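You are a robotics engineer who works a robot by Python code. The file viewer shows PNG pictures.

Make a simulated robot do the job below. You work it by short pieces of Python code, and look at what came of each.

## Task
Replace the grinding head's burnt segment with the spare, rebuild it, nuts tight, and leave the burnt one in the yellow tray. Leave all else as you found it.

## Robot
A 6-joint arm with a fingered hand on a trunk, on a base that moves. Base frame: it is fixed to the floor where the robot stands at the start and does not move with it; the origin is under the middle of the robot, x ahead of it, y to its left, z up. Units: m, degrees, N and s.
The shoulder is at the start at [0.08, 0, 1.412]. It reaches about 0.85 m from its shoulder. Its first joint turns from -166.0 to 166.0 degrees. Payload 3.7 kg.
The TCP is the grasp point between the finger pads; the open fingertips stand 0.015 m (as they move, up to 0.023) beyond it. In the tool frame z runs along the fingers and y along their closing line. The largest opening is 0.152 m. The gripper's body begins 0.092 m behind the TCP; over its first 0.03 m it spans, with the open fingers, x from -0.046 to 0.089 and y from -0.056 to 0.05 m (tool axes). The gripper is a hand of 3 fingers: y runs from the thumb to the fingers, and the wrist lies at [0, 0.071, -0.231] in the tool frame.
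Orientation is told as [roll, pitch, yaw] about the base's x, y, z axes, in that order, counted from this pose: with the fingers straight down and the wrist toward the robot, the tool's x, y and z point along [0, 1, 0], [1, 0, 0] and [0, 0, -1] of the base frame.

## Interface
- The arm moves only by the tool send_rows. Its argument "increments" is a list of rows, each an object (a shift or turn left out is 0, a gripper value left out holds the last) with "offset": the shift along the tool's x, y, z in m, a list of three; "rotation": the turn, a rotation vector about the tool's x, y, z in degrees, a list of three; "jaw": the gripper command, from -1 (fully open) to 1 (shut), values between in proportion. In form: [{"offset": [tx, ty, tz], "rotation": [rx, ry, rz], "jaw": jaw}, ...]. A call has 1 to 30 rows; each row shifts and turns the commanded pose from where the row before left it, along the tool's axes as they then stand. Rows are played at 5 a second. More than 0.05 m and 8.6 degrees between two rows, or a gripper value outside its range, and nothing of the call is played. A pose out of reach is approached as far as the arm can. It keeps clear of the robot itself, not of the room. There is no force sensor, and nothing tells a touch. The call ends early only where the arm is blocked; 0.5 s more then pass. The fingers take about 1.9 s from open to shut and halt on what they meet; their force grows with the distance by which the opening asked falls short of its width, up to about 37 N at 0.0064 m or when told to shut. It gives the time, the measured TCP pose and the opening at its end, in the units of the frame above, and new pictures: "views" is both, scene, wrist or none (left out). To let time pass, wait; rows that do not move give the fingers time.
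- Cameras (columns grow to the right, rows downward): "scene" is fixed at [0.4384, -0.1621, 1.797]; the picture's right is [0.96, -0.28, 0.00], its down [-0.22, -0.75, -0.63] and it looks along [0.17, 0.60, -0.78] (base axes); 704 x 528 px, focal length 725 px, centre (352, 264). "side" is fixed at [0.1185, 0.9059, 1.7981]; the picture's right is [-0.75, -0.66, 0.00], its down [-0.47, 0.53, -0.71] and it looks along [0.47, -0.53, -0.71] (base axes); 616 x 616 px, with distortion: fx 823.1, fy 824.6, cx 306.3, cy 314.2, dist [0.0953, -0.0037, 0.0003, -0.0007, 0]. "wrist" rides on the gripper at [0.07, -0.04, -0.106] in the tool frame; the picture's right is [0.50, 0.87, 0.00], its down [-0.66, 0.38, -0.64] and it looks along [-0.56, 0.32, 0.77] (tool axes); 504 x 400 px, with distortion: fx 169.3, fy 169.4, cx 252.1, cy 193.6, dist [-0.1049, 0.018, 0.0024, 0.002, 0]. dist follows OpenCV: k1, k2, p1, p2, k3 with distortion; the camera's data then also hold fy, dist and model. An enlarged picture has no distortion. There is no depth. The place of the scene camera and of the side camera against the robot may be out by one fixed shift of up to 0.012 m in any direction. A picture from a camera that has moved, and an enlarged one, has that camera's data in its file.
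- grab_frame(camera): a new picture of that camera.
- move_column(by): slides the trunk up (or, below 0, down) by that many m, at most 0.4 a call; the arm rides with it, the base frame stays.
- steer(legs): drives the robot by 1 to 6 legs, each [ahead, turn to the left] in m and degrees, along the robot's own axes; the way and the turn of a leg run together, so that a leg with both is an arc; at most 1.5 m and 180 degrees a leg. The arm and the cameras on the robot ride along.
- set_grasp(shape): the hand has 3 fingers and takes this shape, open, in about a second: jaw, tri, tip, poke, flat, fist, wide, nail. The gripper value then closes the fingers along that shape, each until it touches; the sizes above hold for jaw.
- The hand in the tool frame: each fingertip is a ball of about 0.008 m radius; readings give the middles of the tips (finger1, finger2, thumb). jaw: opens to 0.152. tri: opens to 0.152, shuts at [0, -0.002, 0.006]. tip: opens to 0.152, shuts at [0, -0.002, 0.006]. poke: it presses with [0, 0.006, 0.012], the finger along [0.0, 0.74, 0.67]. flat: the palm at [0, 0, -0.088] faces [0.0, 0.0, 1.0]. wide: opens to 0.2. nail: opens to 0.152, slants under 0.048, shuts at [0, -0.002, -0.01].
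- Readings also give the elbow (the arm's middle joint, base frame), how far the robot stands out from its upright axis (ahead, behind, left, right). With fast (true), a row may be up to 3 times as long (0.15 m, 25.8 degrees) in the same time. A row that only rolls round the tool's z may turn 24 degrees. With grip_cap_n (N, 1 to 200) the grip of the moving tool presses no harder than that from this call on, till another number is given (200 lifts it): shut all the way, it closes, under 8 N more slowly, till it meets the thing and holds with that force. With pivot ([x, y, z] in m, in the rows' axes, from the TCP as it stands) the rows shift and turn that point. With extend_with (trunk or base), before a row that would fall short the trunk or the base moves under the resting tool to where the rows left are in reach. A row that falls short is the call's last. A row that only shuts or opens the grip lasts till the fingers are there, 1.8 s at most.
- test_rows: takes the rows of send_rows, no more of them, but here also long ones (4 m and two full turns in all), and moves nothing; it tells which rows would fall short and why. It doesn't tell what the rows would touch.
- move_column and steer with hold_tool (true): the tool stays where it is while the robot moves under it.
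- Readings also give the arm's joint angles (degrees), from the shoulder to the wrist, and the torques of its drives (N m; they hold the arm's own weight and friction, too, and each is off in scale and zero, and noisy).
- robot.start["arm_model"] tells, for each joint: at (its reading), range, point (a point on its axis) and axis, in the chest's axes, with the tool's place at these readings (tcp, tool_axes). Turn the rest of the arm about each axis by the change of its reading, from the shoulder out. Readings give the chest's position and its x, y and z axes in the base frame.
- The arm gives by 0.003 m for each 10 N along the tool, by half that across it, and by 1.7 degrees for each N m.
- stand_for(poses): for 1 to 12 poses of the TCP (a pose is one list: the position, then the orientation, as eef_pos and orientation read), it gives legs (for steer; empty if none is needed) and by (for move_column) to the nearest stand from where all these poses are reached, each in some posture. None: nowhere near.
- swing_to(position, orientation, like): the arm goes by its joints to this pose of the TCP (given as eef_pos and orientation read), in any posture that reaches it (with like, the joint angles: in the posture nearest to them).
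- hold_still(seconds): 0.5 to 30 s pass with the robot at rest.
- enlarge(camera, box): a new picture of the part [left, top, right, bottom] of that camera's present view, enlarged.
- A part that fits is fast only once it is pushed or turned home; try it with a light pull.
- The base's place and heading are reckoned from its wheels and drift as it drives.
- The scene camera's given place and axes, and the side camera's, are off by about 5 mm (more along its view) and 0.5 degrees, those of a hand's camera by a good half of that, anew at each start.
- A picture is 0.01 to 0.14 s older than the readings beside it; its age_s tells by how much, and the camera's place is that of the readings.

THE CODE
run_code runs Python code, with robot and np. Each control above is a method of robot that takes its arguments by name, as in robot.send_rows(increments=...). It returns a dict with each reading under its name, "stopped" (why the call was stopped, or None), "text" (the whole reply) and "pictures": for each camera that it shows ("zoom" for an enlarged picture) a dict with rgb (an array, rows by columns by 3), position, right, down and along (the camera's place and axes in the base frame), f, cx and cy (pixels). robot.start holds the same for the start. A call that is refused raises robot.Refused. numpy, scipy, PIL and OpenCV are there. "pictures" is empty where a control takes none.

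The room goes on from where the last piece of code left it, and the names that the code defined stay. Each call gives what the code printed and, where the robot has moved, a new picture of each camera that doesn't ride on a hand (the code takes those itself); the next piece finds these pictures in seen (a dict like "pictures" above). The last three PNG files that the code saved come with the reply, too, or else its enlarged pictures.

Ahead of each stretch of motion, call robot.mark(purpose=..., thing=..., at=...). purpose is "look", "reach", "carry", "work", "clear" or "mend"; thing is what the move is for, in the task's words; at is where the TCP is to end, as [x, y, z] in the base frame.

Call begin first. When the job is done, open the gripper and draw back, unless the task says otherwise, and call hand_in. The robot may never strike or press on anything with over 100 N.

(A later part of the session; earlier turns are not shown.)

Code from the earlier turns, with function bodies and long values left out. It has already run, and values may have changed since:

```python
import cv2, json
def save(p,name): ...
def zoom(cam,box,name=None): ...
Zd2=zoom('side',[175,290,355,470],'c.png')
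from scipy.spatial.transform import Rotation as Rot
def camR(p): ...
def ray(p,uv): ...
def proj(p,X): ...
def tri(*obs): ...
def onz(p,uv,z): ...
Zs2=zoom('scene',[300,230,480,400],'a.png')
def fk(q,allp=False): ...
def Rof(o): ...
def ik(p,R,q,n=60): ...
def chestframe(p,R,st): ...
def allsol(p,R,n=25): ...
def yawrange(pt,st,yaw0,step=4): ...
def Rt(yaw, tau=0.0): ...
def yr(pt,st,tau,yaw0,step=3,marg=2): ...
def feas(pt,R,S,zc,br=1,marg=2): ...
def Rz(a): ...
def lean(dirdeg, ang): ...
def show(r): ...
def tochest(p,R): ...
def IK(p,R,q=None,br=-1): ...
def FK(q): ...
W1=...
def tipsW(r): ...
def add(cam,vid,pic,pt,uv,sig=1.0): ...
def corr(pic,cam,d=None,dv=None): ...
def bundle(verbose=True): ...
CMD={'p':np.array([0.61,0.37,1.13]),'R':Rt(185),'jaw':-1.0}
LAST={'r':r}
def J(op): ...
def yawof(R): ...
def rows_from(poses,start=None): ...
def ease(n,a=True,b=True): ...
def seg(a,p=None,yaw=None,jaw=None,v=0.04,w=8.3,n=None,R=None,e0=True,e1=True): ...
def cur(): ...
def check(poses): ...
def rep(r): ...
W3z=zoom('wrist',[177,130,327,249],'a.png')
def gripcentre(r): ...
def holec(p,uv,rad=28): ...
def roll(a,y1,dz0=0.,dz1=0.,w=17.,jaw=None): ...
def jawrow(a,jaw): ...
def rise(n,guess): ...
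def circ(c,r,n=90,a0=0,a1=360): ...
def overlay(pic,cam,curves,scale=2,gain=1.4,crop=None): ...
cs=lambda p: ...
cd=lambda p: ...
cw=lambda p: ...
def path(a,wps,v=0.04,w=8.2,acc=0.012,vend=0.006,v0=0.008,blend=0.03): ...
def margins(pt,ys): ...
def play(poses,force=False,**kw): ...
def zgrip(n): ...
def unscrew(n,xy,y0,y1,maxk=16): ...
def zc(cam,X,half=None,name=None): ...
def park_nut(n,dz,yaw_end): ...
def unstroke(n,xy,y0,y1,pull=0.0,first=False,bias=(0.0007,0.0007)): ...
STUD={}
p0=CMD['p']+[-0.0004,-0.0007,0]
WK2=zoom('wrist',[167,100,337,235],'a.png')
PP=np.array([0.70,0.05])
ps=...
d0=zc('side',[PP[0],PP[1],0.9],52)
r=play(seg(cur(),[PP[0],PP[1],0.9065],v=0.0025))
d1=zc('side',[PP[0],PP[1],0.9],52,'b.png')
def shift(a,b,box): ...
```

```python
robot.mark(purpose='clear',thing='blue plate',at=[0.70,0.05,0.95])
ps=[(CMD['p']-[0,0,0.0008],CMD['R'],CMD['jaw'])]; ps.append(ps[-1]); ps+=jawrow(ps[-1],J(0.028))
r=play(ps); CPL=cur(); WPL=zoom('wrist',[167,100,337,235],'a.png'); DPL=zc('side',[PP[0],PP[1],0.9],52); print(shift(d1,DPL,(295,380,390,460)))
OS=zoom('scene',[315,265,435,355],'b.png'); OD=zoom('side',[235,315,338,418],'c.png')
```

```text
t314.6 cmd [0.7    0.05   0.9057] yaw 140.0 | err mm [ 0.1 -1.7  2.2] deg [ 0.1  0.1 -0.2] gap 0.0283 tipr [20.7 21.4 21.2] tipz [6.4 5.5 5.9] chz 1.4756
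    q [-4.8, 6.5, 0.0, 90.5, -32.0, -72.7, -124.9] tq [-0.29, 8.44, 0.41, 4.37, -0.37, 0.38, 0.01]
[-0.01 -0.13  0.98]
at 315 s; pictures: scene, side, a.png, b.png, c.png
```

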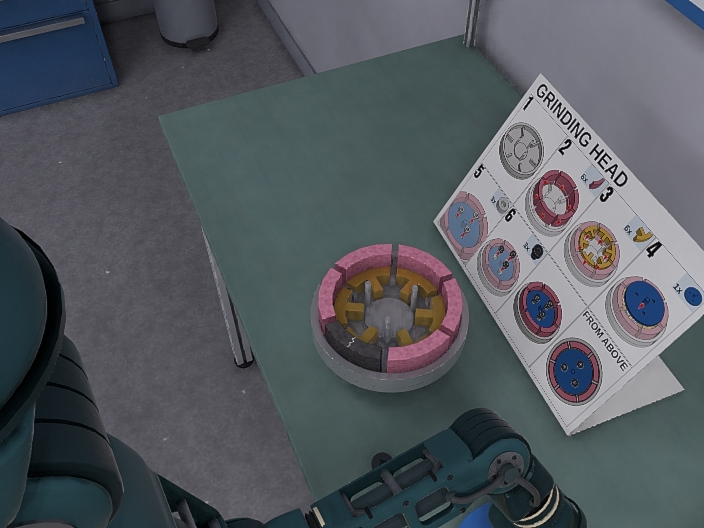

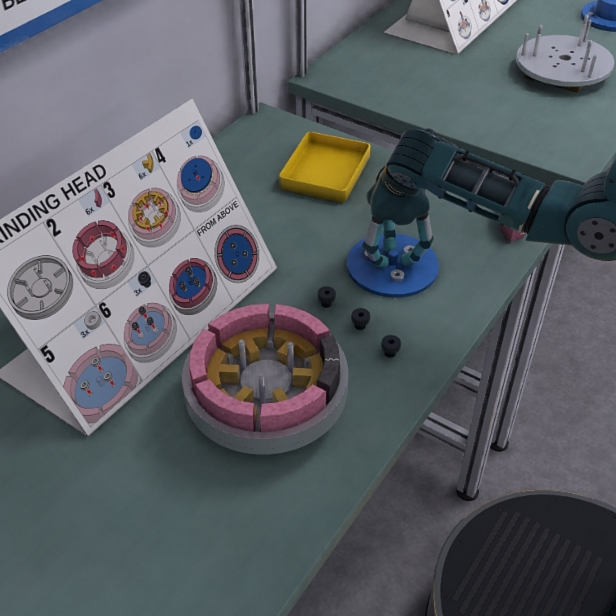

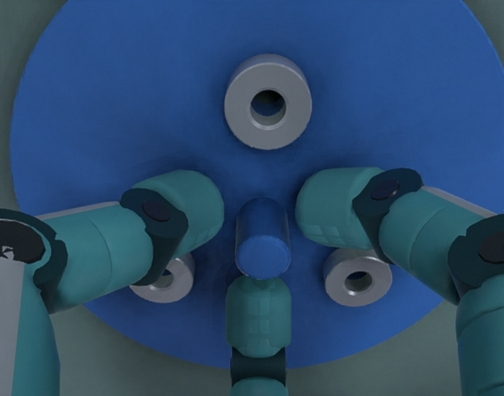

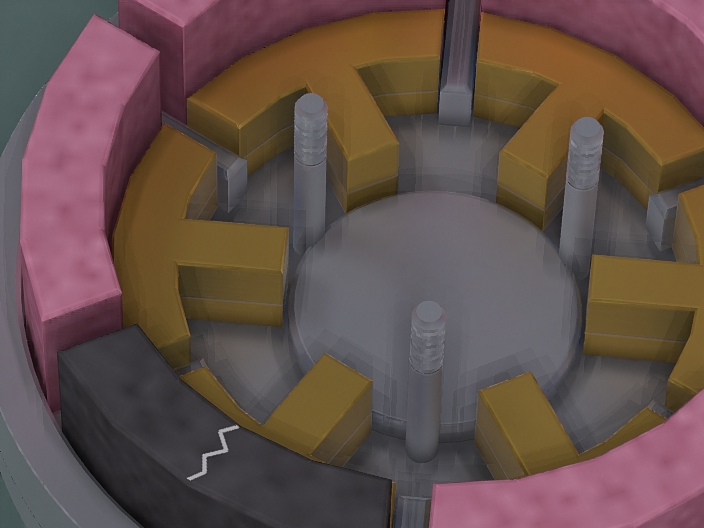

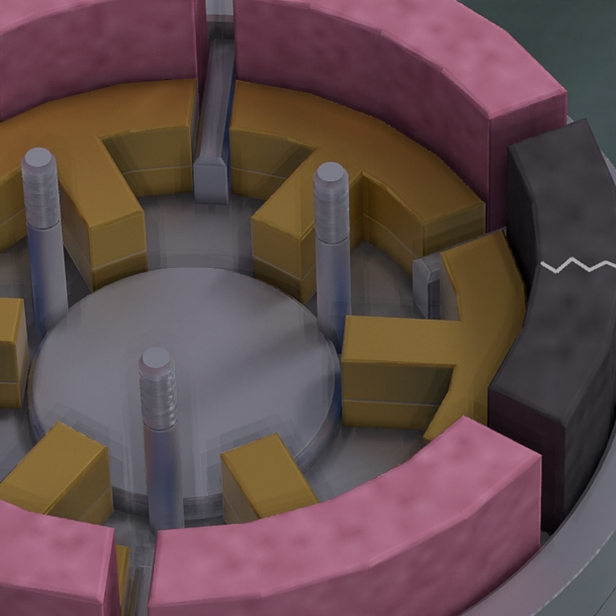

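```python
HC=np.mean([STUD[n] for n in 'ABC'],axis=0)[:2]; print(HC,[np.degrees(np.arctan2(*(STUD[n][:2]-HC)[::-1])) for n in 'ABC'])
TH=np.degrees(np.arctan2(*(STUD['A'][:2]-HC)[::-1]))-30
def loc(X,th=None):
    th=np.radians(TH if th is None else th); d=np.array(X)[:2]-HC
    return np.round(np.array([d@[np.cos(th),np.sin(th)],d@[-np.sin(th),np.cos(th)],X[2]])*1000,1)
def glob(u,v,z,th=None):
    th=np.radians(TH if th is None else th); return np.array([HC[0]+u*np.cos(th)-v*np.sin(th),HC[1]+u*np.sin(th)+v*np.cos(th),z])
print(TH)
for n,a,b in [('tab end +y',(329,353.5),(342.5,361)),('tab end -y',(372,380),(347,316))]:
    X,e=tri((cs(OS),a),(cd(OD),b)); print(n,loc(X),e)
ZC=0.9577
for n,b in [('corner near',(454,369)),('corner far',(461,320)),('arc inner far end',(441,254)),('arc outer far end',(502,230)),('arc inner near end',(424,439)),('outer',(525,300))]:
    print(n,loc(onz(cd(OD),b,ZC)))
for z in (0.932,0.934,0.936): print('tab bottom',z,loc(onz(cd(OD),(343,425),z)))
for z in (0.944,0.946,0.948): print('tab line',z,loc(onz(cd(OD),(343,394),z)))
for n,a,b in [('inner -y',(390,480),(508,146)),('inner +y',(137,324),(489,388)),('outer +y',(59,352),(561,420))]:
    X,e=tri((cs(OS),a),(cd(OD),b)); print('burnt',n,loc(X),e)
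for n,a,b in [('inner -y',(326,363),(496,169)),('outer -y',(325,399),(541,154)),('inner +y',(191,281),(486,310)),('outer +y',(150,294),(527,327))]:
    X,e=tri((cs(Zs2),a),(cd(Zd2),b)); print('burnt0',n,loc(X),e)
print('rib',tri((cs(OS),(440,93)),(cd(OD),(0,0)))[0] if 0 else '')
for z in (0.945,0.95,0.955): print('rib',z,loc(onz(cd(OD),(211,165),z),TH+90),loc(onz(cd(OD),(211,202),0.934),TH+90))
save(cv2.resize(np.clip(OS['rgb'][0:330,100:540]*1.7,0,255).astype(np.uint8),None,fx=3,fy=3,interpolation=cv2.INTER_CUBIC),'a.png')
save(cv2.resize(np.clip(OD['rgb'][60:480,180:616]*1.7,0,255).astype(np.uint8),None,fx=3,fy=3,interpolation=cv2.INTER_CUBIC),'b.png')
```

```text
[0.6518 0.3997] [np.float64(-112.54696503983256), np.float64(127.44194218407695), np.float64(7.442418237331003)]
-142.54696503983257
tab end +y [ 36.6  -6.  955. ] [-0.0005 -0.0001 -0.0002]
tab end -y [ 36.7   6.7 955.6] [-0.0003 -0.0001 -0.0001]
corner near [ 62.3  -9.3 957.7]
corner far [ 62.9   5.3 957.7]
arc inner far end [ 57.   24.9 957.7]
arc outer far end [ 70.5  33.2 957.7]
arc inner near end [ 57.1 -30.  957.7]
outer [ 77.   12.2 957.7]
tab bottom 0.932 [ 36.8  -5.7 932. ]
tab bottom 0.934 [ 36.9  -7.4 934. ]
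tab bottom 0.936 [ 37.1  -9.1 936. ]
tab line 0.944 [ 37.   -6.7 944. ]
tab line 0.946 [ 37.2  -8.4 946. ]
tab line 0.948 [ 37.4 -10.  948. ]
burnt inner -y [ 71.5  35.6 983.4] [-0. -0. -0.]
burnt inner +y [ 71.4 -35.6 982.9] [-0.0002 -0.0001 -0.0001]
burnt outer +y [ 88.  -44.7 983.9] [0.0004 0.0001 0.0001]
burnt0 inner -y [ 71.5  35.8 983.4] [-0. -0. -0.]
burnt0 outer -y [ 87.7  45.5 983.9] [-0.0011 -0.0003 -0.0004]
burnt0 inner +y [ 71.7 -35.9 982.3] [-0.0003 -0.0001 -0.0001]
burnt0 outer +y [ 88.  -45.1 984.2] [0.0001 0.     0.0001]
rib 
rib 0.945 [ 60.7  -0.2 945. ] [ 59.  -0. 934.]
rib 0.95 [ 56.1  -0.9 950. ] [ 59.  -0. 934.]
rib 0.955 [ 51.5  -1.5 955. ] [ 59.  -0. 934.]
at 315 s; pictures: a.png, b.png
```

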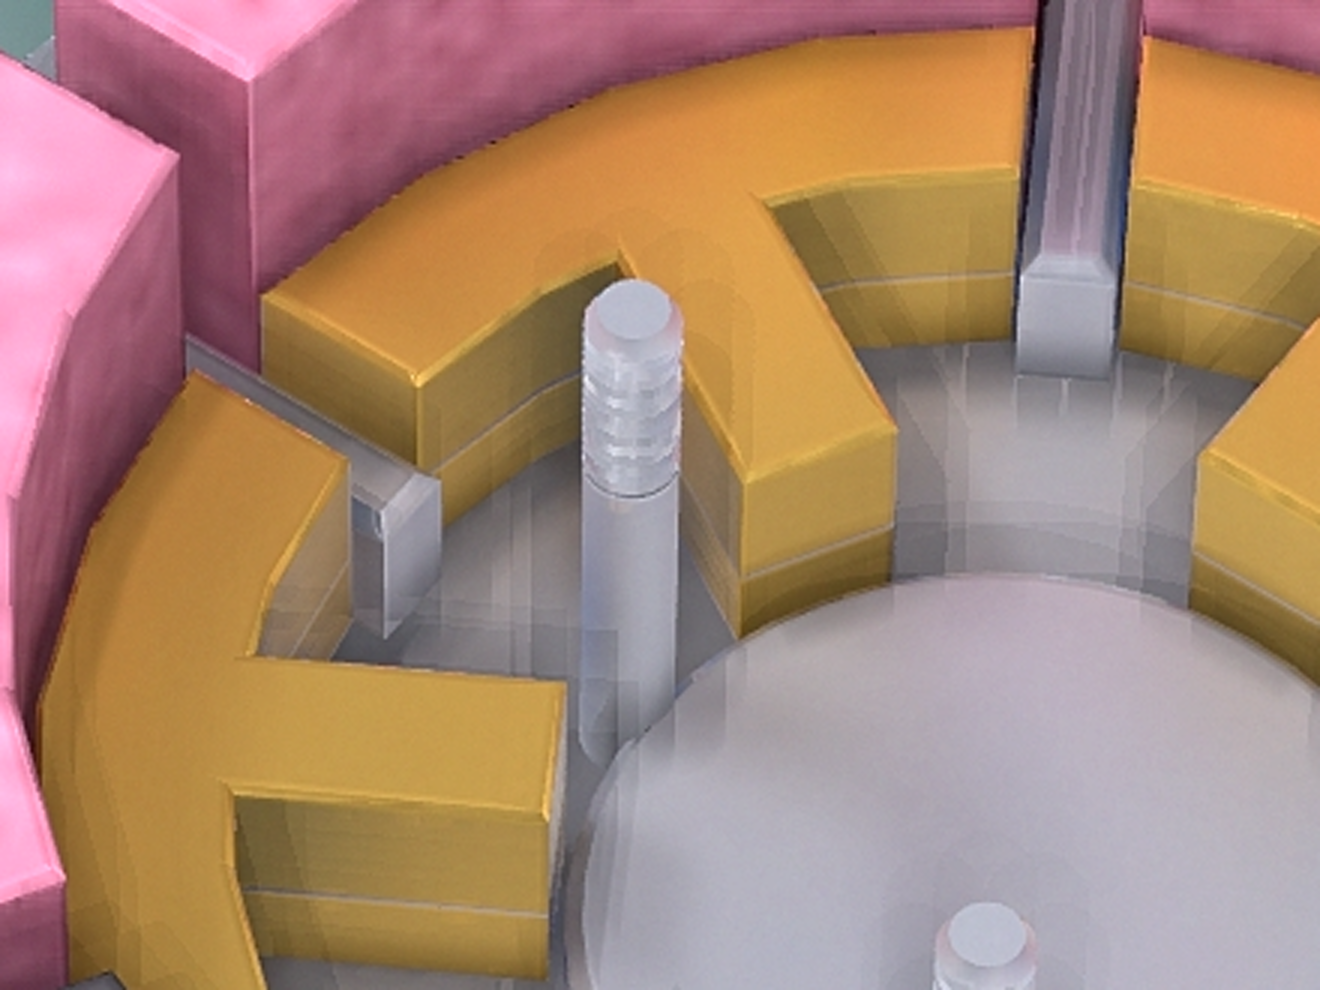

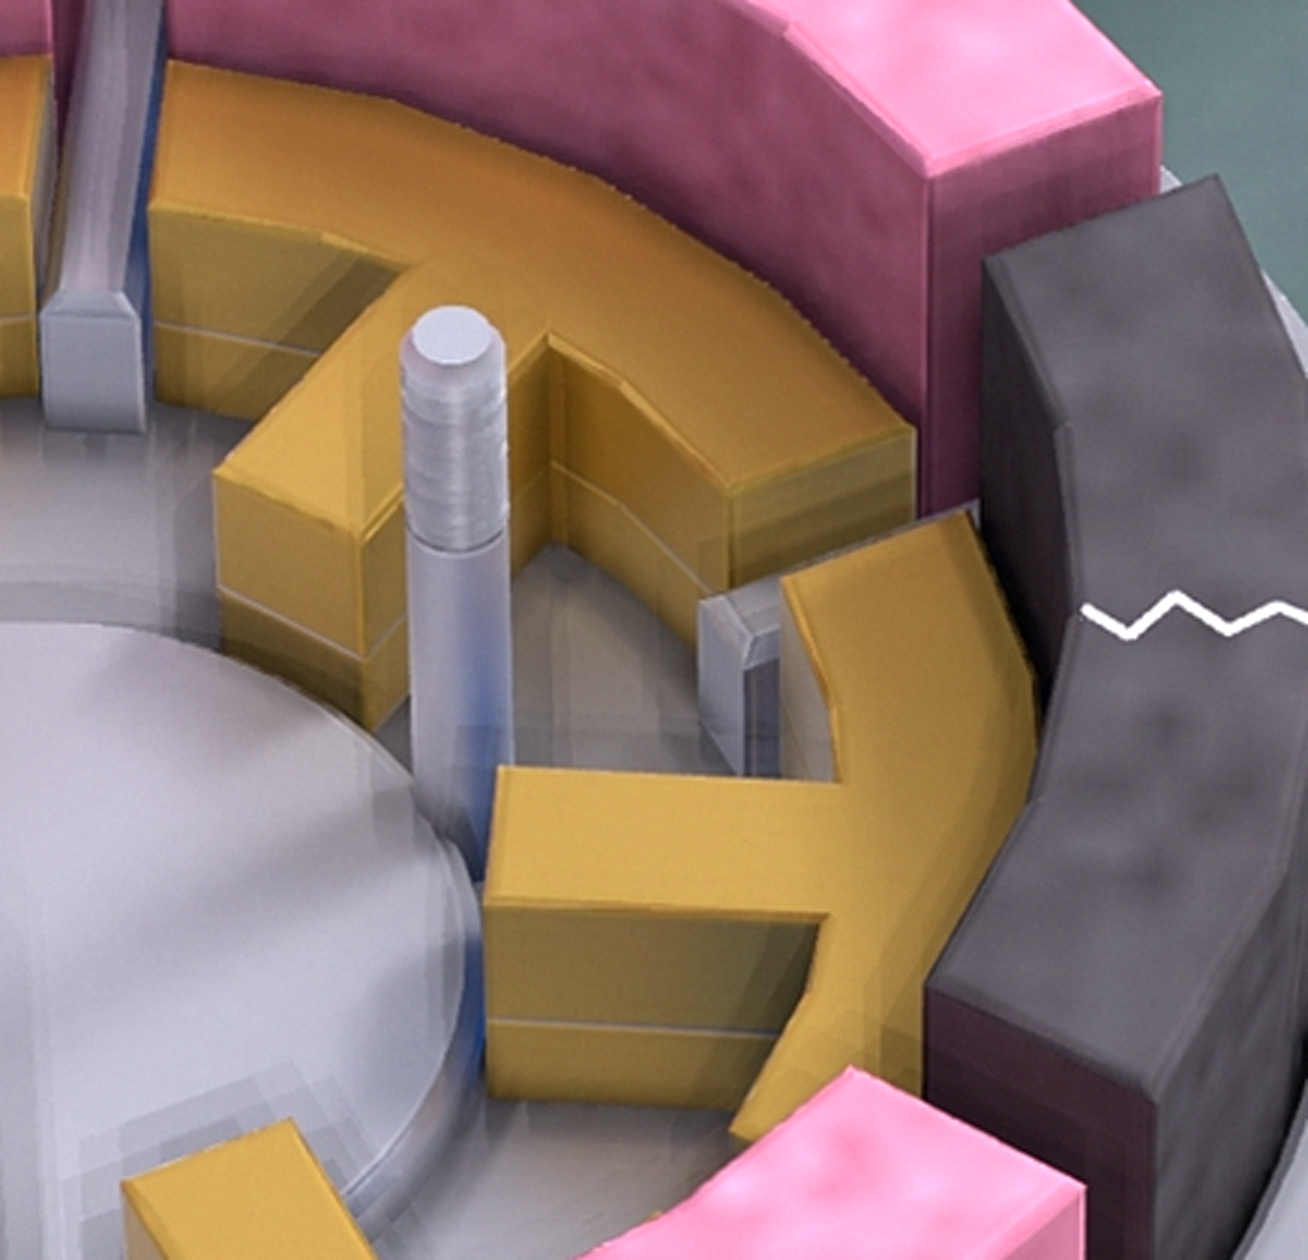

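```python
def raytool(pic,uv):
    # ray in tool frame, from nominal mount and calibration
    r_=np.array([0.5,0.866,0.0]); al=np.array([-0.5595,0.323,0.7633]); dn=np.cross(al,r_)
    p=dict(pic); p['position']=np.array([0.07,-0.04,-0.106]); p['right'],p['down'],p['along']=WMOUNT[1]; p['position']=WMOUNT[0]
    return ray(corr(p,'wrist'),uv)
rr=LAST['r']; Rm=Rof(rr['orientation']); WMOUNT=(Rm.T@(WPL['position']-np.array(rr['eef_pos'])),camR(WPL)@Rm); print(WMOUNT)
def cap(pic,uv,f,w):
    ang={'t':-90,'1':30}[f]; e=np.array([np.cos(np.radians(ang)),np.sin(np.radians(ang)),0]); n=np.array([-e[1],e[0],0])*(1 if f=='t' else -1)
    o,d=raytool(pic,uv); t=(w-o@n)/(d@n); X=o+t*d; return np.round(np.array([X@e,X[2]])*1000,1)
for name,pic,L in [('op28',WPL,[('t',(155,210),.009),('1',(386,189),.009),('t',(14,252),.010),('1',(503,251),.010)]),
                   ('knob',WK2,[('t',(187,224),.009),('1',(358,200),.009),('t',(47,250),.010),('1',(473,252),.010)]),
                   ('op41',W3z,[('t',(109,121),.009),('1',(435,98),.009)]),
                   ('open',W1,[('t',(124,176),.010),('1',(388,175),.010)])]:
    print(name,[(f,cap(pic,uv,f,w)) for f,uv,w in L])
# clamp top height from other tabs
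for a,b in [((288,227),(223,451)),((283,276),(277,434)),((499,152),(0,0)),((479,391),(252,218)),((533,372),(300,237)),((592,255),(91,225)),((588,305),(143,208))]:
    if b[0]: X,e=tri((cs(OS),a),(cd(OD),b)); print(np.round(X*1000,1),np.round(np.hypot(*(X[:2]-HC))*1000,1),np.round(np.linalg.norm(e)*1000,1))
```

```text
(array([ 0.0688, -0.0404, -0.1064]), array([[ 0.5008,  0.8655, -0.0003],
       [-0.6629,  0.3833, -0.6432],
       [-0.5566,  0.3224,  0.7657]]))
op28 [('t', array([ 32.5, -17. ])), ('1', array([ 37.3, -11.9])), ('t', array([ 51.8, -46.2])), ('1', array([ 50. , -44.7]))]
knob [('t', array([ 24.8, -16.7])), ('1', array([ 30.7, -11.2])), ('t', array([ 47.7, -42.9])), ('1', array([ 46.1, -42.3]))]
op41 [('t', array([ 38.5, -17.1])), ('1', array([ 42.9, -12.2]))]
open [('t', array([ 68.8, -51.1])), ('1', array([ 68.5, -50. ]))]
[620.4 419.6 956.1] 37.2 0.3
[615.6 407.2 954.5] 37.0 0.1
[655.8 364.7 956.5] 35.2 5.9
[658.  360.9 955.2] 39.2 6.3
[688.3 391.1 956.9] 37.5 0.1
[683.4 378.6 955.6] 38.0 0.5
at 315 s; pictures: none, as the robot has not moved
```

```python
ZCL=0.9558; ZFL=0.9335; ZSEG=0.9835
def fingerpts(rho):
    J_=np.array([[rho,6],[rho+15.5,-12.5],[0.33*rho+44,-45],[39,-90]])/1000; rad=[8,9.2,9.8,10]; P=[];Rr=[]
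    for k in range(3):
        for t in np.linspace(0,1,9)[(k>0):]:
            P.append(J_[k]*(1-t)+J_[k+1]*t); Rr.append((rad[k]*(1-t)+rad[k+1]*t)/1000)
    return np.array(P),np.array(Rr)
def handpts(p,R,rhos):
    out=[];rs=[]
    for ang,rho in zip((30,150,-90),rhos):
        P,Rr=fingerpts(rho); e=np.array([np.cos(np.radians(ang)),np.sin(np.radians(ang)),0])
        out.append(p+(P[:,:1]*e+P[:,1:]*np.array([0,0,1.]))@R.T); rs.append(Rr)
    return out,rs
def sd(d2,dz): return np.hypot(np.maximum(d2,0),np.maximum(dz,0))+np.minimum(np.maximum(d2,dz),0)
def sdsector(X,th,r0,r1,half,ztop):
    d=X[:,:2]-HC; r=np.hypot(*d.T); a=(np.degrees(np.arctan2(d[:,1],d[:,0]))-th+180)%360-180
    dr=np.maximum(r0-r,r-r1); da=np.radians(np.abs(a)-half)*r
    return sd(sd(dr,da),X[:,2]-ztop)
def sdtab(X,th):
    t=np.radians(th); d=X[:,:2]-HC; u=d@[np.cos(t),np.sin(t)]; v=d@[-np.sin(t),np.cos(t)]
    return sd(sd(np.abs(u-0.050)-0.0135,np.abs(v)-0.007),X[:,2]-ZCL)
def clear(p,R,rhos,own=True,burnt=True):
    Ps,Rs=handpts(p,R,rhos); X=np.vstack(Ps); rr=np.concatenate(Rs); o={}
    o['seg']=min((sdsector(X,TH+60*k,0.0785,0.0995,26.7,ZSEG)-rr).min() for k in range(0 if burnt else 1,6))
    o['stud']=min((sd(np.hypot(*(X[:,:2]-STUD[n][:2]).T)-0.004,X[:,2]-0.9897)-rr).min() for n in 'ABC')
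    o['nb']=min(min((sdtab(X,TH+60*k)-rr).min(),(sdsector(X,TH+60*k,0.062,0.078,26,ZCL)-rr).min()) for k in range(1,6))
    o['disc']=(sd(np.hypot(*(X[:,:2]-HC).T)-0.034,X[:,2]-0.9378)-rr).min()
    o['rim']=(sdsector(X,0,0.101,0.112,181,0.9545)-rr).min()
    if own: o['arc']=(sdsector(X,TH,0.062,0.078,26,ZCL)-rr).min(); o['tab']=(sdtab(X,TH)-rr).min()
    return {k:round(v*1000,1) for k,v in o.items()},[loc(P[0]) for P in Ps]
for ln in (0,8,12,16):
    for u0 in (0.036,0.038,0.040):
        R=lean(TH+180,ln)@Rt(TH+360)
        # tips' plane centre placed so that the side tips lie 4.5 mm under the top
        c=glob(u0,0,ZCL-0.0045-0.0075*np.sin(np.radians(ln))); p=c-R@np.array([0,0,0.006])
        print(ln,u0,clear(p,R,[21]*3)[0],clear(p,R,[15,15,9])[1],check([(p,R,0)])[0])
```

```text
0 0.036 {'seg': np.float64(0.2), 'stud': np.float64(1.8), 'nb': np.float64(1.8), 'disc': np.float64(5.5), 'rim': np.float64(32.0), 'arc': np.float64(-1.1), 'tab': np.float64(3.2)} [array([ 43.5,  13. , 951.3]), array([ 43.5, -13. , 951.3]), array([ 27. ,   0. , 951.3])] 6.7
0 0.038 {'seg': np.float64(-1.3), 'stud': np.float64(3.8), 'nb': np.float64(2.1), 'disc': np.float64(5.5), 'rim': np.float64(30.4), 'arc': np.float64(-2.4), 'tab': np.float64(3.2)} [array([ 45.5,  13. , 951.3]), array([ 45.5, -13. , 951.3]), array([ 29. ,   0. , 951.3])] 6.8
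0 0.04 {'seg': np.float64(-2.6), 'stud': np.float64(5.8), 'nb': np.float64(2.5), 'disc': np.float64(5.5), 'rim': np.float64(28.7), 'arc': np.float64(-4.0), 'tab': np.float64(3.2)} [array([ 47.5,  13. , 951.3]), array([ 47.5, -13. , 951.3]), array([ 31. ,   0. , 951.3])] 6.8
8 0.036 {'seg': np.float64(4.7), 'stud': np.float64(1.7), 'nb': np.float64(2.7), 'disc': np.float64(1.5), 'rim': np.float64(34.6), 'arc': np.float64(0.5), 'tab': np.float64(3.2)} [array([ 43.4,  13. , 951.3]), array([ 43.4, -13. , 951.3]), array([ 27.1,   0. , 949. ])] 5.1
8 0.038 {'seg': np.float64(3.1), 'stud': np.float64(3.7), 'nb': np.float64(2.4), 'disc': np.float64(1.5), 'rim': np.float64(33.1), 'arc': np.float64(-1.1), 'tab': np.float64(3.2)} [array([ 45.4,  13. , 951.3]), array([ 45.4, -13. , 951.3]), array([ 29.1,   0. , 949. ])] 5.2
8 0.04 {'seg': np.float64(1.6), 'stud': np.float64(5.7), 'nb': np.float64(2.6), 'disc': np.float64(1.5), 'rim': np.float64(31.5), 'arc': np.float64(-2.7), 'tab': np.float64(3.2)} [array([ 47.4,  13. , 951.3]), array([ 47.4, -13. , 951.3]), array([ 31.1,   0. , 949. ])] 5.2
12 0.036 {'seg': np.float64(6.9), 'stud': np.float64(1.6), 'nb': np.float64(3.1), 'disc': np.float64(-0.4), 'rim': np.float64(36.0), 'arc': np.float64(1.2), 'tab': np.float64(3.2)} [array([ 43.3,  13. , 951.3]), array([ 43.3, -13. , 951.3]), array([ 27.2,   0. , 947.9])] 4.6
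12 0.038 {'seg': np.float64(5.3), 'stud': np.float64(3.6), 'nb': np.float64(2.7), 'disc': np.float64(-0.4), 'rim': np.float64(34.4), 'arc': np.float64(-0.5), 'tab': np.float64(3.2)} [array([ 45.3,  13. , 951.3]), array([ 45.3, -13. , 951.3]), array([ 29.2,   0. , 947.9])] 4.6
12 0.04 {'seg': np.float64(3.8), 'stud': np.float64(5.6), 'nb': np.float64(2.7), 'disc': np.float64(-0.4), 'rim': np.float64(32.9), 'arc': np.float64(-2.0), 'tab': np.float64(3.2)} [array([ 47.3,  13. , 951.3]), array([ 47.3, -13. , 951.3]), array([ 31.2,   0. , 947.9])] 4.6
16 0.036 {'seg': np.float64(9.0), 'stud': np.float64(1.4), 'nb': np.float64(3.5), 'disc': np.float64(-2.4), 'rim': np.float64(37.4), 'arc': np.float64(1.9), 'tab': np.float64(3.2)} [array([ 43.2,  13. , 951.3]), array([ 43.2, -13. , 951.3]), array([ 27.3,   0. , 946.8])] 4.1
16 0.038 {'seg': np.float64(7.5), 'stud': np.float64(3.4), 'nb': np.float64(3.0), 'disc': np.float64(-2.4), 'rim': np.float64(35.8), 'arc': np.float64(0.2), 'tab': np.float64(3.2)} [array([ 45.2,  13. , 951.3]), array([ 45.2, -13. , 951.3]), array([ 29.3,   0. , 946.8])] 4.1
16 0.04 {'seg': np.float64(6.0), 'stud': np.float64(5.4), 'nb': np.float64(2.8), 'disc': np.float64(-2.4), 'rim': np.float64(34.3), 'arc': np.float64(-1.4), 'tab': np.float64(3.2)} [array([ 47.2,  13. , 951.3]), array([ 47.2, -13. , 951.3]), array([ 31.3,   0. , 946.8])] 4.1
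at 315 s; pictures: none, as the robot has not moved
```

```python
# plate on the table: knob top from wrist and side
Xk,e=tri((cd(DPL),(325,285.5)),(cw(WPL),(264,257))); print('knob top',Xk,e,'rel meas',Xk-np.array(LAST['r']['eef_pos']))
for zt in (0.9096,0.9115):
    c=onz(cd(DPL),(325,285.5),zt); print(c)
c=onz(cd(DPL),(325,285.5),0.9096)
im=overlay(DPL,'side',[circ(c,0.0075,30),circ(c-[0,0,0.02],0.075,120),circ(c-[0,0,0.028],0.075,120),circ(c-[0,0,0.030],0.075,120)])
save(im,'a.png')
def clampcurves(th,z=ZCL):
    L=[]
    def line(a,b): L.append(np.array([glob(*(np.array(a)*(1-t)+np.array(b)*t),th) for t in np.linspace(0,1,12)]))
    line((.0365,-.007,z),(.0365,.007,z)); line((.0365,.007,z),(.062,.007,z)); line((.0365,-.007,z),(.062,-.007,z))
    L.append(circ([*HC,z],0.0625,30,th-26,th+26)); L.append(circ([*HC,z],0.078,30,th-26,th+26)); return L
L=sum([clampcurves(TH+60*k) for k in range(6)],[])+[circ([*HC,0.9375],0.033,80)]
save(overlay(OD,'side',L),'b.png'); save(overlay(OS,'scene',L),'c.png')
```

```text
knob top [0.6984 0.049  0.9092] [0.0009 0.0003 0.0003] rel meas [-0.0017  0.0007  0.0013]
[0.6971 0.0494 0.9096]
[0.6959 0.0512 0.9115]
at 315 s; pictures: a.png, b.png, c.png
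```

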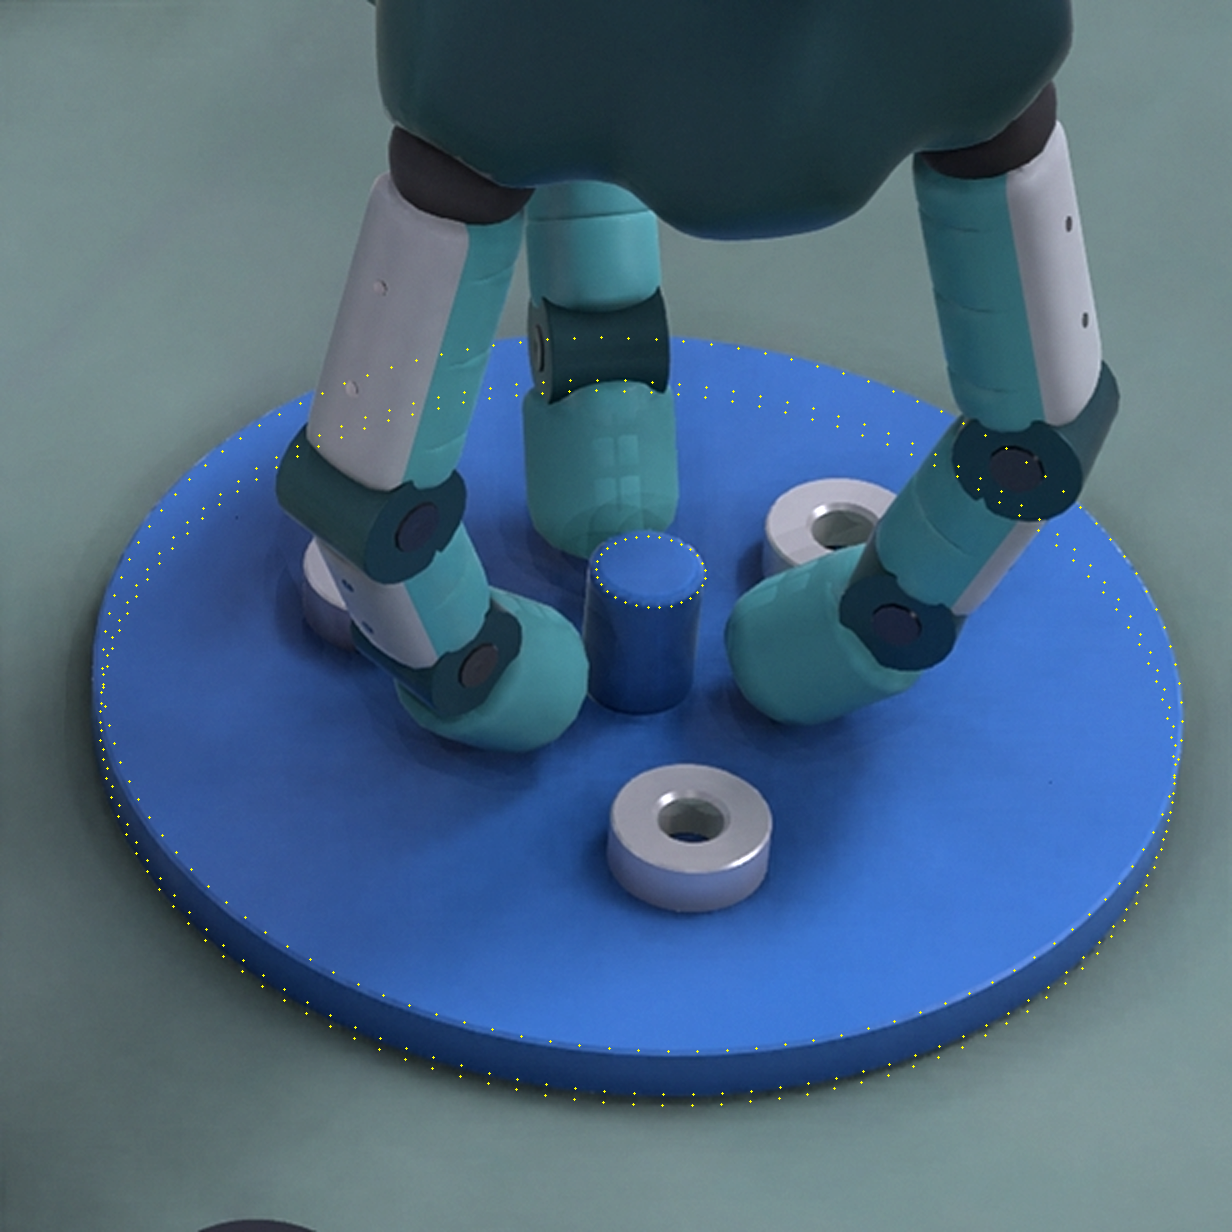

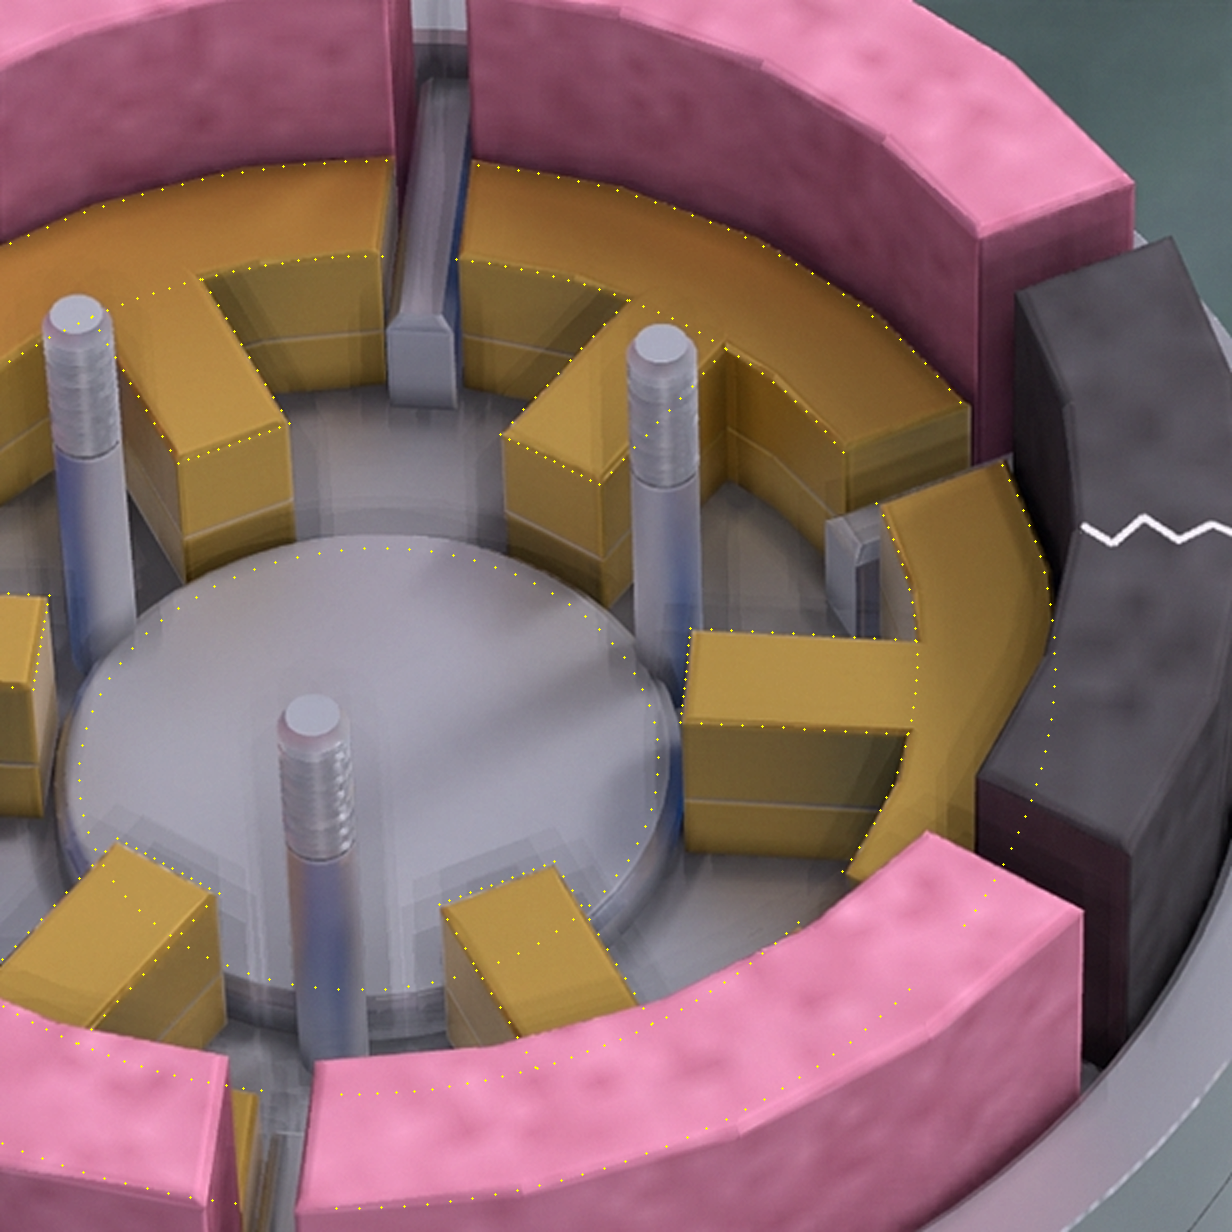

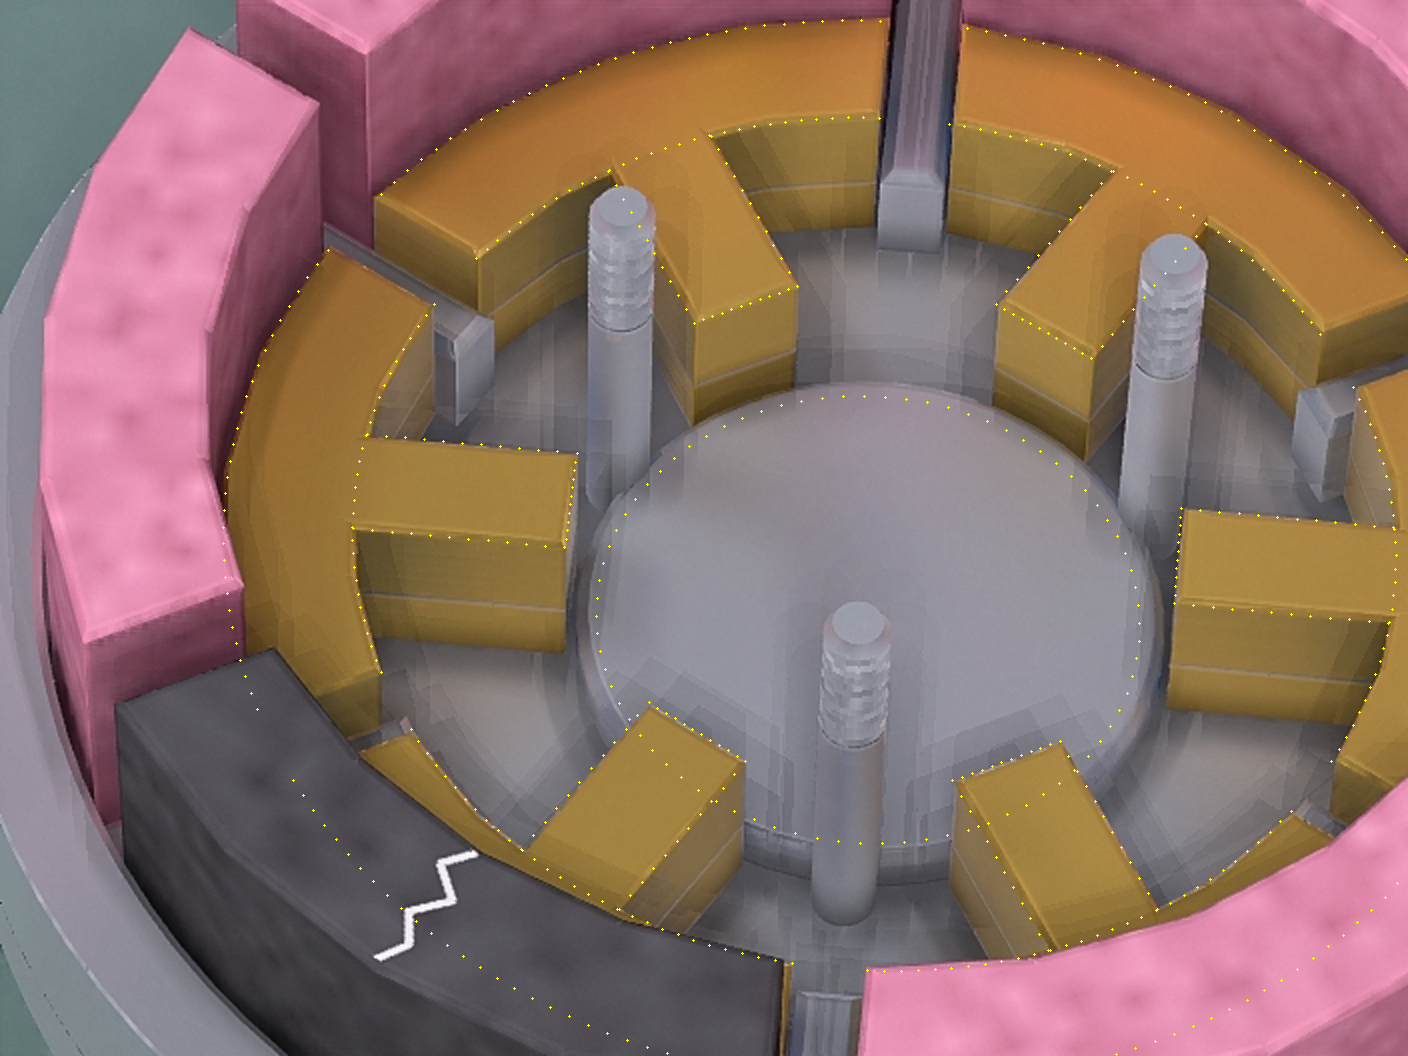

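```python
def RL(yaw,lv): return Rot.from_rotvec(np.radians([lv[0],lv[1],0])).as_matrix()@Rt(yaw)
def lvec(dirdeg,ang): d=np.radians(dirdeg); return np.array([-np.sin(d),np.cos(d)])*ang
def split(R):
    z=-R[:,2]; ax=np.cross([0,0,1.],z); s=np.linalg.norm(ax); lv=np.zeros(3) if s<1e-12 else ax/s*np.arctan2(s,z[2])
    return yawof(Rot.from_rotvec(-lv).as_matrix()@R),np.degrees(lv[:2])
def path(a,wps,v=0.04,w=8.2,acc=0.012,vend=0.006,v0=0.008,blend=0.03):
    """wps: (p,yaw,jaw[,lean]); corners are rounded, speed ramps up and down"""
    y,lv=split(a[1]); X=[np.r_[a[0],y,lv,a[2]]]
    for wp in wps:
        L=X[-1]; X.append(np.r_[wp[0],L[3] if wp[1] is None else wp[1],wp[3] if len(wp)>3 else L[4:6],L[6] if wp[2] is None else wp[2]])
    X=np.array(X); pts=[X[0]]
    for i in range(1,len(X)-1):
        l0=np.linalg.norm(X[i,:3]-X[i-1,:3]); l1=np.linalg.norm(X[i+1,:3]-X[i,:3])
        b=blend[i-1] if isinstance(blend,(list,tuple)) else blend
        f0=min(0.5,b/max(l0,1e-6)); f1=min(0.5,b/max(l1,1e-6))
        s=X[i]+(X[i-1]-X[i])*f0; e=X[i]+(X[i+1]-X[i])*f1
        pts+=list(np.linspace(pts[-1],s,60)[1:])
        pts+=[(1-t)**2*s+2*t*(1-t)*X[i]+t*t*e for t in np.linspace(0,1,60)[1:]]
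    pts+=list(np.linspace(pts[-1],X[-1],100)[1:]); pts=np.array(pts)
    d=np.diff(pts,axis=0); ds=np.maximum(np.linalg.norm(d[:,:3],axis=1),np.linalg.norm(d[:,3:6],axis=1)*v/w); ds=np.maximum(ds,np.abs(d[:,6])*v/0.2)+1e-9
    s=np.r_[0,np.cumsum(ds)]; L=s[-1]; n=1
    while True:
        st=np.array([min(v,v0+acc*i,vend+acc*(n-1-i)) for i in range(n)])
        if st.sum()>=L: break
        n+=1
    ss=np.cumsum(st)*L/st.sum(); out=np.array([np.interp(ss,s,pts[:,k]) for k in range(7)]).T; out[-1]=X[-1]
    return [(o[:3],RL(o[3],o[4:6]),float(o[6])) for o in out]
YC=TH+360; LC=lvec(TH+180,8); RC=RL(YC,LC)
PC=glob(0.0378,0,0.9504)-RC@np.array([0,0,0.006]); print(PC,clear(PC,RC,[20]*3)[0],clear(PC,RC,[13.5,13.5,8])[0])
robot.mark(purpose='reach',thing='yellow clamp of the burnt segment',at=PC.tolist())
ps=path(cur(),[([PP[0],PP[1],0.97],143,None),([0.66,0.22,1.04],180,J(0.024),LC*0.5),(PC+[0,0,0.085],YC-3,None,LC),(PC+[0,0,0.055],YC,None,LC)],blend=0.04); print(len(ps),check(ps))
r=play(ps)
WH=zoom('wrist',[127,60,387,266],'a.png'); DH=zoom('side',[235,285,338,388],'b.png')
```

```text
[0.6225 0.3772 0.9563] {'seg': np.float64(3.9), 'stud': np.float64(3.1), 'nb': np.float64(3.2), 'disc': np.float64(1.8), 'rim': np.float64(34.0), 'arc': np.float64(-0.2), 'tab': np.float64(2.3)} {'seg': np.float64(7.4), 'stud': np.float64(1.3), 'nb': np.float64(7.4), 'disc': np.float64(3.5), 'rim': np.float64(39.0), 'arc': np.float64(4.0), 'tab': np.float64(-3.3)}
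15 (3.8, 14, array([ -43.,   25.,    0.,   88.,   -7.,  -81., -168.]))
t318.1 cmd [0.6225 0.3772 1.0113] yaw 217.5 | err mm [ 0.1 -0.5  3. ] deg [ 0.1 -0.2 -0.3] gap 0.0241 tipr [20.2 20.6 20.1] tipz [6.5 6.2 5.6] chz 1.4756
    q [-43.0, 24.7, 0.0, 88.4, -6.9, -81.7, -168.1] tq [0.35, 12.36, 0.55, 4.23, -0.22, 0.46, -0.03]
at 318 s; pictures: scene, side, a.png, b.png
```

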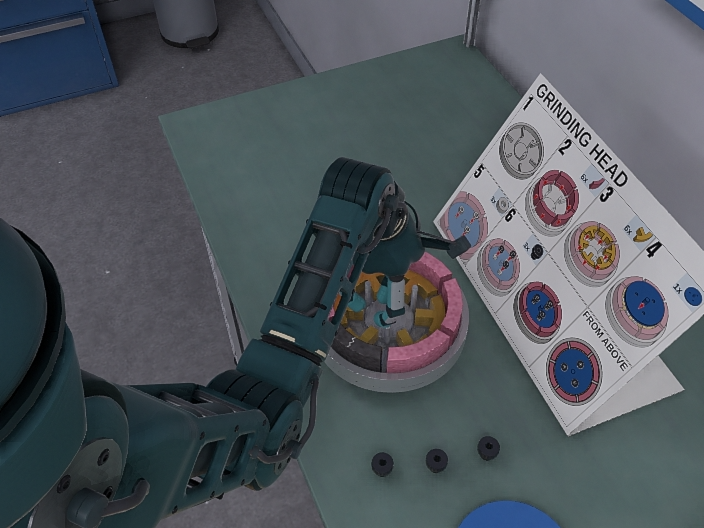

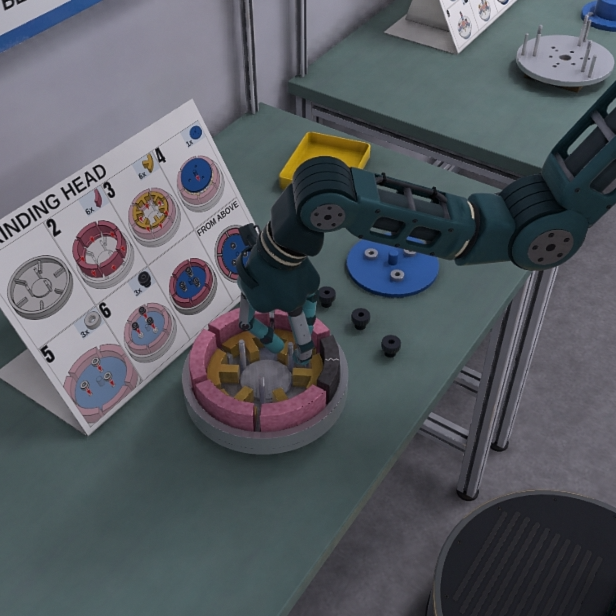

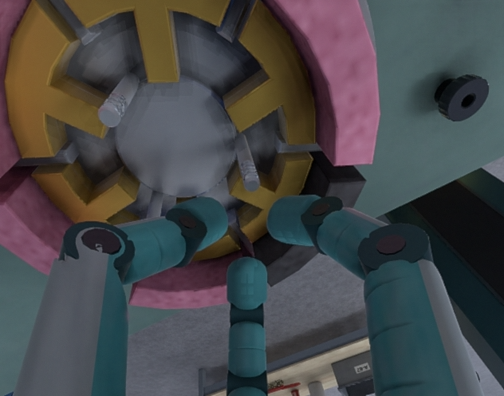

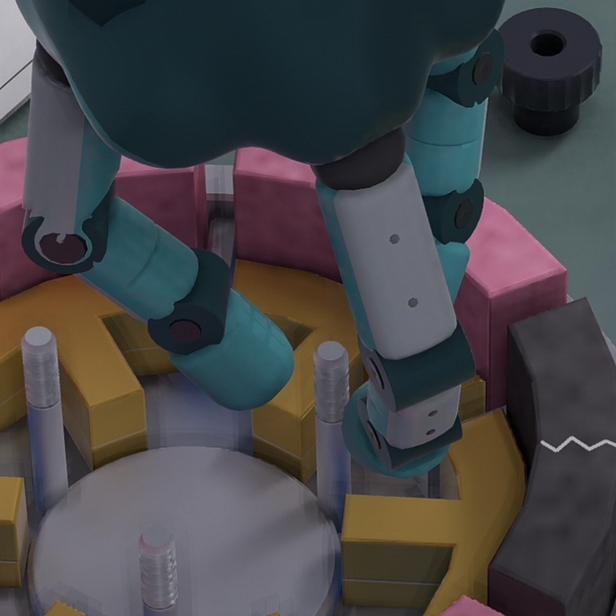

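```python
from scipy.ndimage import map_coordinates
def arcpts(r,half,n): a=np.radians(np.linspace(-half,half,n+1)); return np.c_[r*np.cos(a),r*np.sin(a)]
def segpoly(ri=0.080,ro=0.0993,g=0.0049):
    return np.vstack([arcpts(ro,30-np.degrees(np.arcsin(g/ro)),4),arcpts(ri,30-np.degrees(np.arcsin(g/ri)),4)[::-1]])
def clamppoly(ri=0.0628,ro=0.0783,g=0.0049,u0=0.0365,w=0.007):
    o=arcpts(ro,30-np.degrees(np.arcsin(g/ro)),4); i=arcpts(ri,30-np.degrees(np.arcsin(g/ri)),4)[::-1]
    uc=np.interp(w,[0,i[1,1]],[i[2,0],i[1,0]])
    return np.vstack([o,i[:2],[[uc,w],[u0,w],[u0,-w],[uc,-w]],i[3:]])
def prism_edges(poly,z0,z1,step=0.002,bottom=False,vert=False,zv=None):
    E=[]; n=len(poly); Ns=[]
    for k in range(n):
        a,b=poly[k],poly[(k+1)%n]; t=(b-a)/np.linalg.norm(b-a); Ns.append(np.array([t[1],-t[0],0]))
    for k in range(n):
        a,b=poly[k],poly[(k+1)%n]; L=np.linalg.norm(b-a); t=np.r_[(b-a)/L,0]; m=max(1,int(L/step))
        for s in (np.arange(m)+0.5)/m:
            if min(s,1-s)*L<0.0008: continue
            x=a+(b-a)*s; E.append((np.r_[x,z1],t,Ns[k],np.array([0,0,1.])))
            if bottom: E.append((np.r_[x,z0],t,Ns[k],np.array([0,0,-1.])))
        if vert:
            for z in np.arange((z0 if zv is None else zv)+0.0015,z1-0.001,step): E.append((np.r_[a,z],np.array([0,0,1.]),Ns[k-1],Ns[k]))
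    return [np.array(x) for x in zip(*E)]
def place(E,R,t): return [E[0]@R.T+t,E[1]@R.T,E[2]@R.T,E[3]@R.T]
def cat(L): return [np.vstack([e[i] for e in L]) for i in range(4)]
def classimg(rgb,c):
    f=cv2.GaussianBlur(rgb.astype(np.float32),(0,0),0.7)+3; R_,G,B=f[...,0],f[...,1],f[...,2]; S=R_+G+B
    if c=='y': return np.clip((np.minimum(G-B,(R_-B)*0.8)/S-0.03)/0.13,0,1)
    if c=='p': return np.clip((np.minimum(R_-G,(B-G)*2.5+0.03*S)/S-0.02)/0.10,0,1)
    if c=='b': return np.clip(((B-G)/S-0.10)/0.10,0,1)
def findedges(pic,cp,E,c,rng_):
    X,T,N1,N2=E; V=np.array(cp['position'])-X; V/=np.linalg.norm(V,axis=1)[:,None]
    a,b=(N1*V).sum(1),(N2*V).sum(1); sil=(a*b<0)&(np.minimum(abs(a),abs(b))>0.03)&(((X-cp['position'])@camR(cp)[2])>0.02)
    uv=proj(cp,X); t=proj(cp,X+T*1e-3)-uv; t/=np.linalg.norm(t,axis=1)[:,None]+1e-12; n=np.c_[t[:,1],-t[:,0]]
    o=proj(cp,X+(N1+N2)*1e-3)-uv; n*=np.sign((o*n).sum(1))[:,None]
    H,W=pic['rgb'].shape[:2]; m=rng_+6
    sil&=(uv[:,0]>m)&(uv[:,0]<W-m)&(uv[:,1]>m)&(uv[:,1]<H-m)
    key='cls_'+c
    if key not in pic: pic[key]=classimg(pic['rgb'],c)
    s=np.arange(-rng_-5,rng_+5.01,0.5); out=[]
    for i in np.where(sil)[0]:
        P=uv[i]+s[:,None]*n[i]; v=map_coordinates(pic[key],[P[:,1],P[:,0]],order=1)
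        ks=[k for k in range(9,len(s)-10) if v[k]>=0.5>v[k+1] and v[k-8:k-3].min()>0.7 and v[k+5:k+10].max()<0.3]
        if ks:
            k=min(ks,key=lambda k:abs(s[k])); d=s[k]+0.5*(v[k]-0.5)/(v[k]-v[k+1]); out.append((i,uv[i]+d*n[i],n[i]))
    return out
def headedges(segs=range(6),clamps=range(6)):
    t=np.r_[HC,0]
    return {'p':cat([place(prism_edges(segpoly(**SP),ZFL,ZSEG,0.003),Rz(TH+60*k),t) for k in segs if k or BURNT_OUT]),
            'y':cat([place(prism_edges(clamppoly(**CP),ZFL,ZCL,0.002),Rz(TH+60*k),t) for k in clamps])}
SP={};CP={};BURNT_OUT=False
HE=headedges()
for pic,cam in ((OS,'scene'),(OD,'side')):
    cp=corr(pic,cam); im=np.clip(pic['rgb']*1.4,0,255).astype(np.uint8).copy()
    for c in 'py':
        f=findedges(pic,cp,HE[c],c,6); d=[(p-proj(cp,HE[c][0][i])[0])@n for i,p,n in f]; print(cam,c,len(f),np.round(np.percentile(d,[10,50,90]),2))
        for (i,p,n),dd in zip(f,d): cv2.circle(im,(int(round(p[0])),int(round(p[1]))),2,(0,255,0) if abs(dd)<1.5 else ((255,0,0) if dd>0 else (0,0,255)),-1)
    save(im,'a.png' if cam=='scene' else 'b.png')
```

```text
scene p 49 [-0.25  1.11  2.12]
scene y 182 [-1.58 -0.23  1.16]
side p 49 [-0.78  0.56  1.81]
side y 141 [-2.27  0.7   1.25]
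at 318 s; pictures: a.png, b.png
```

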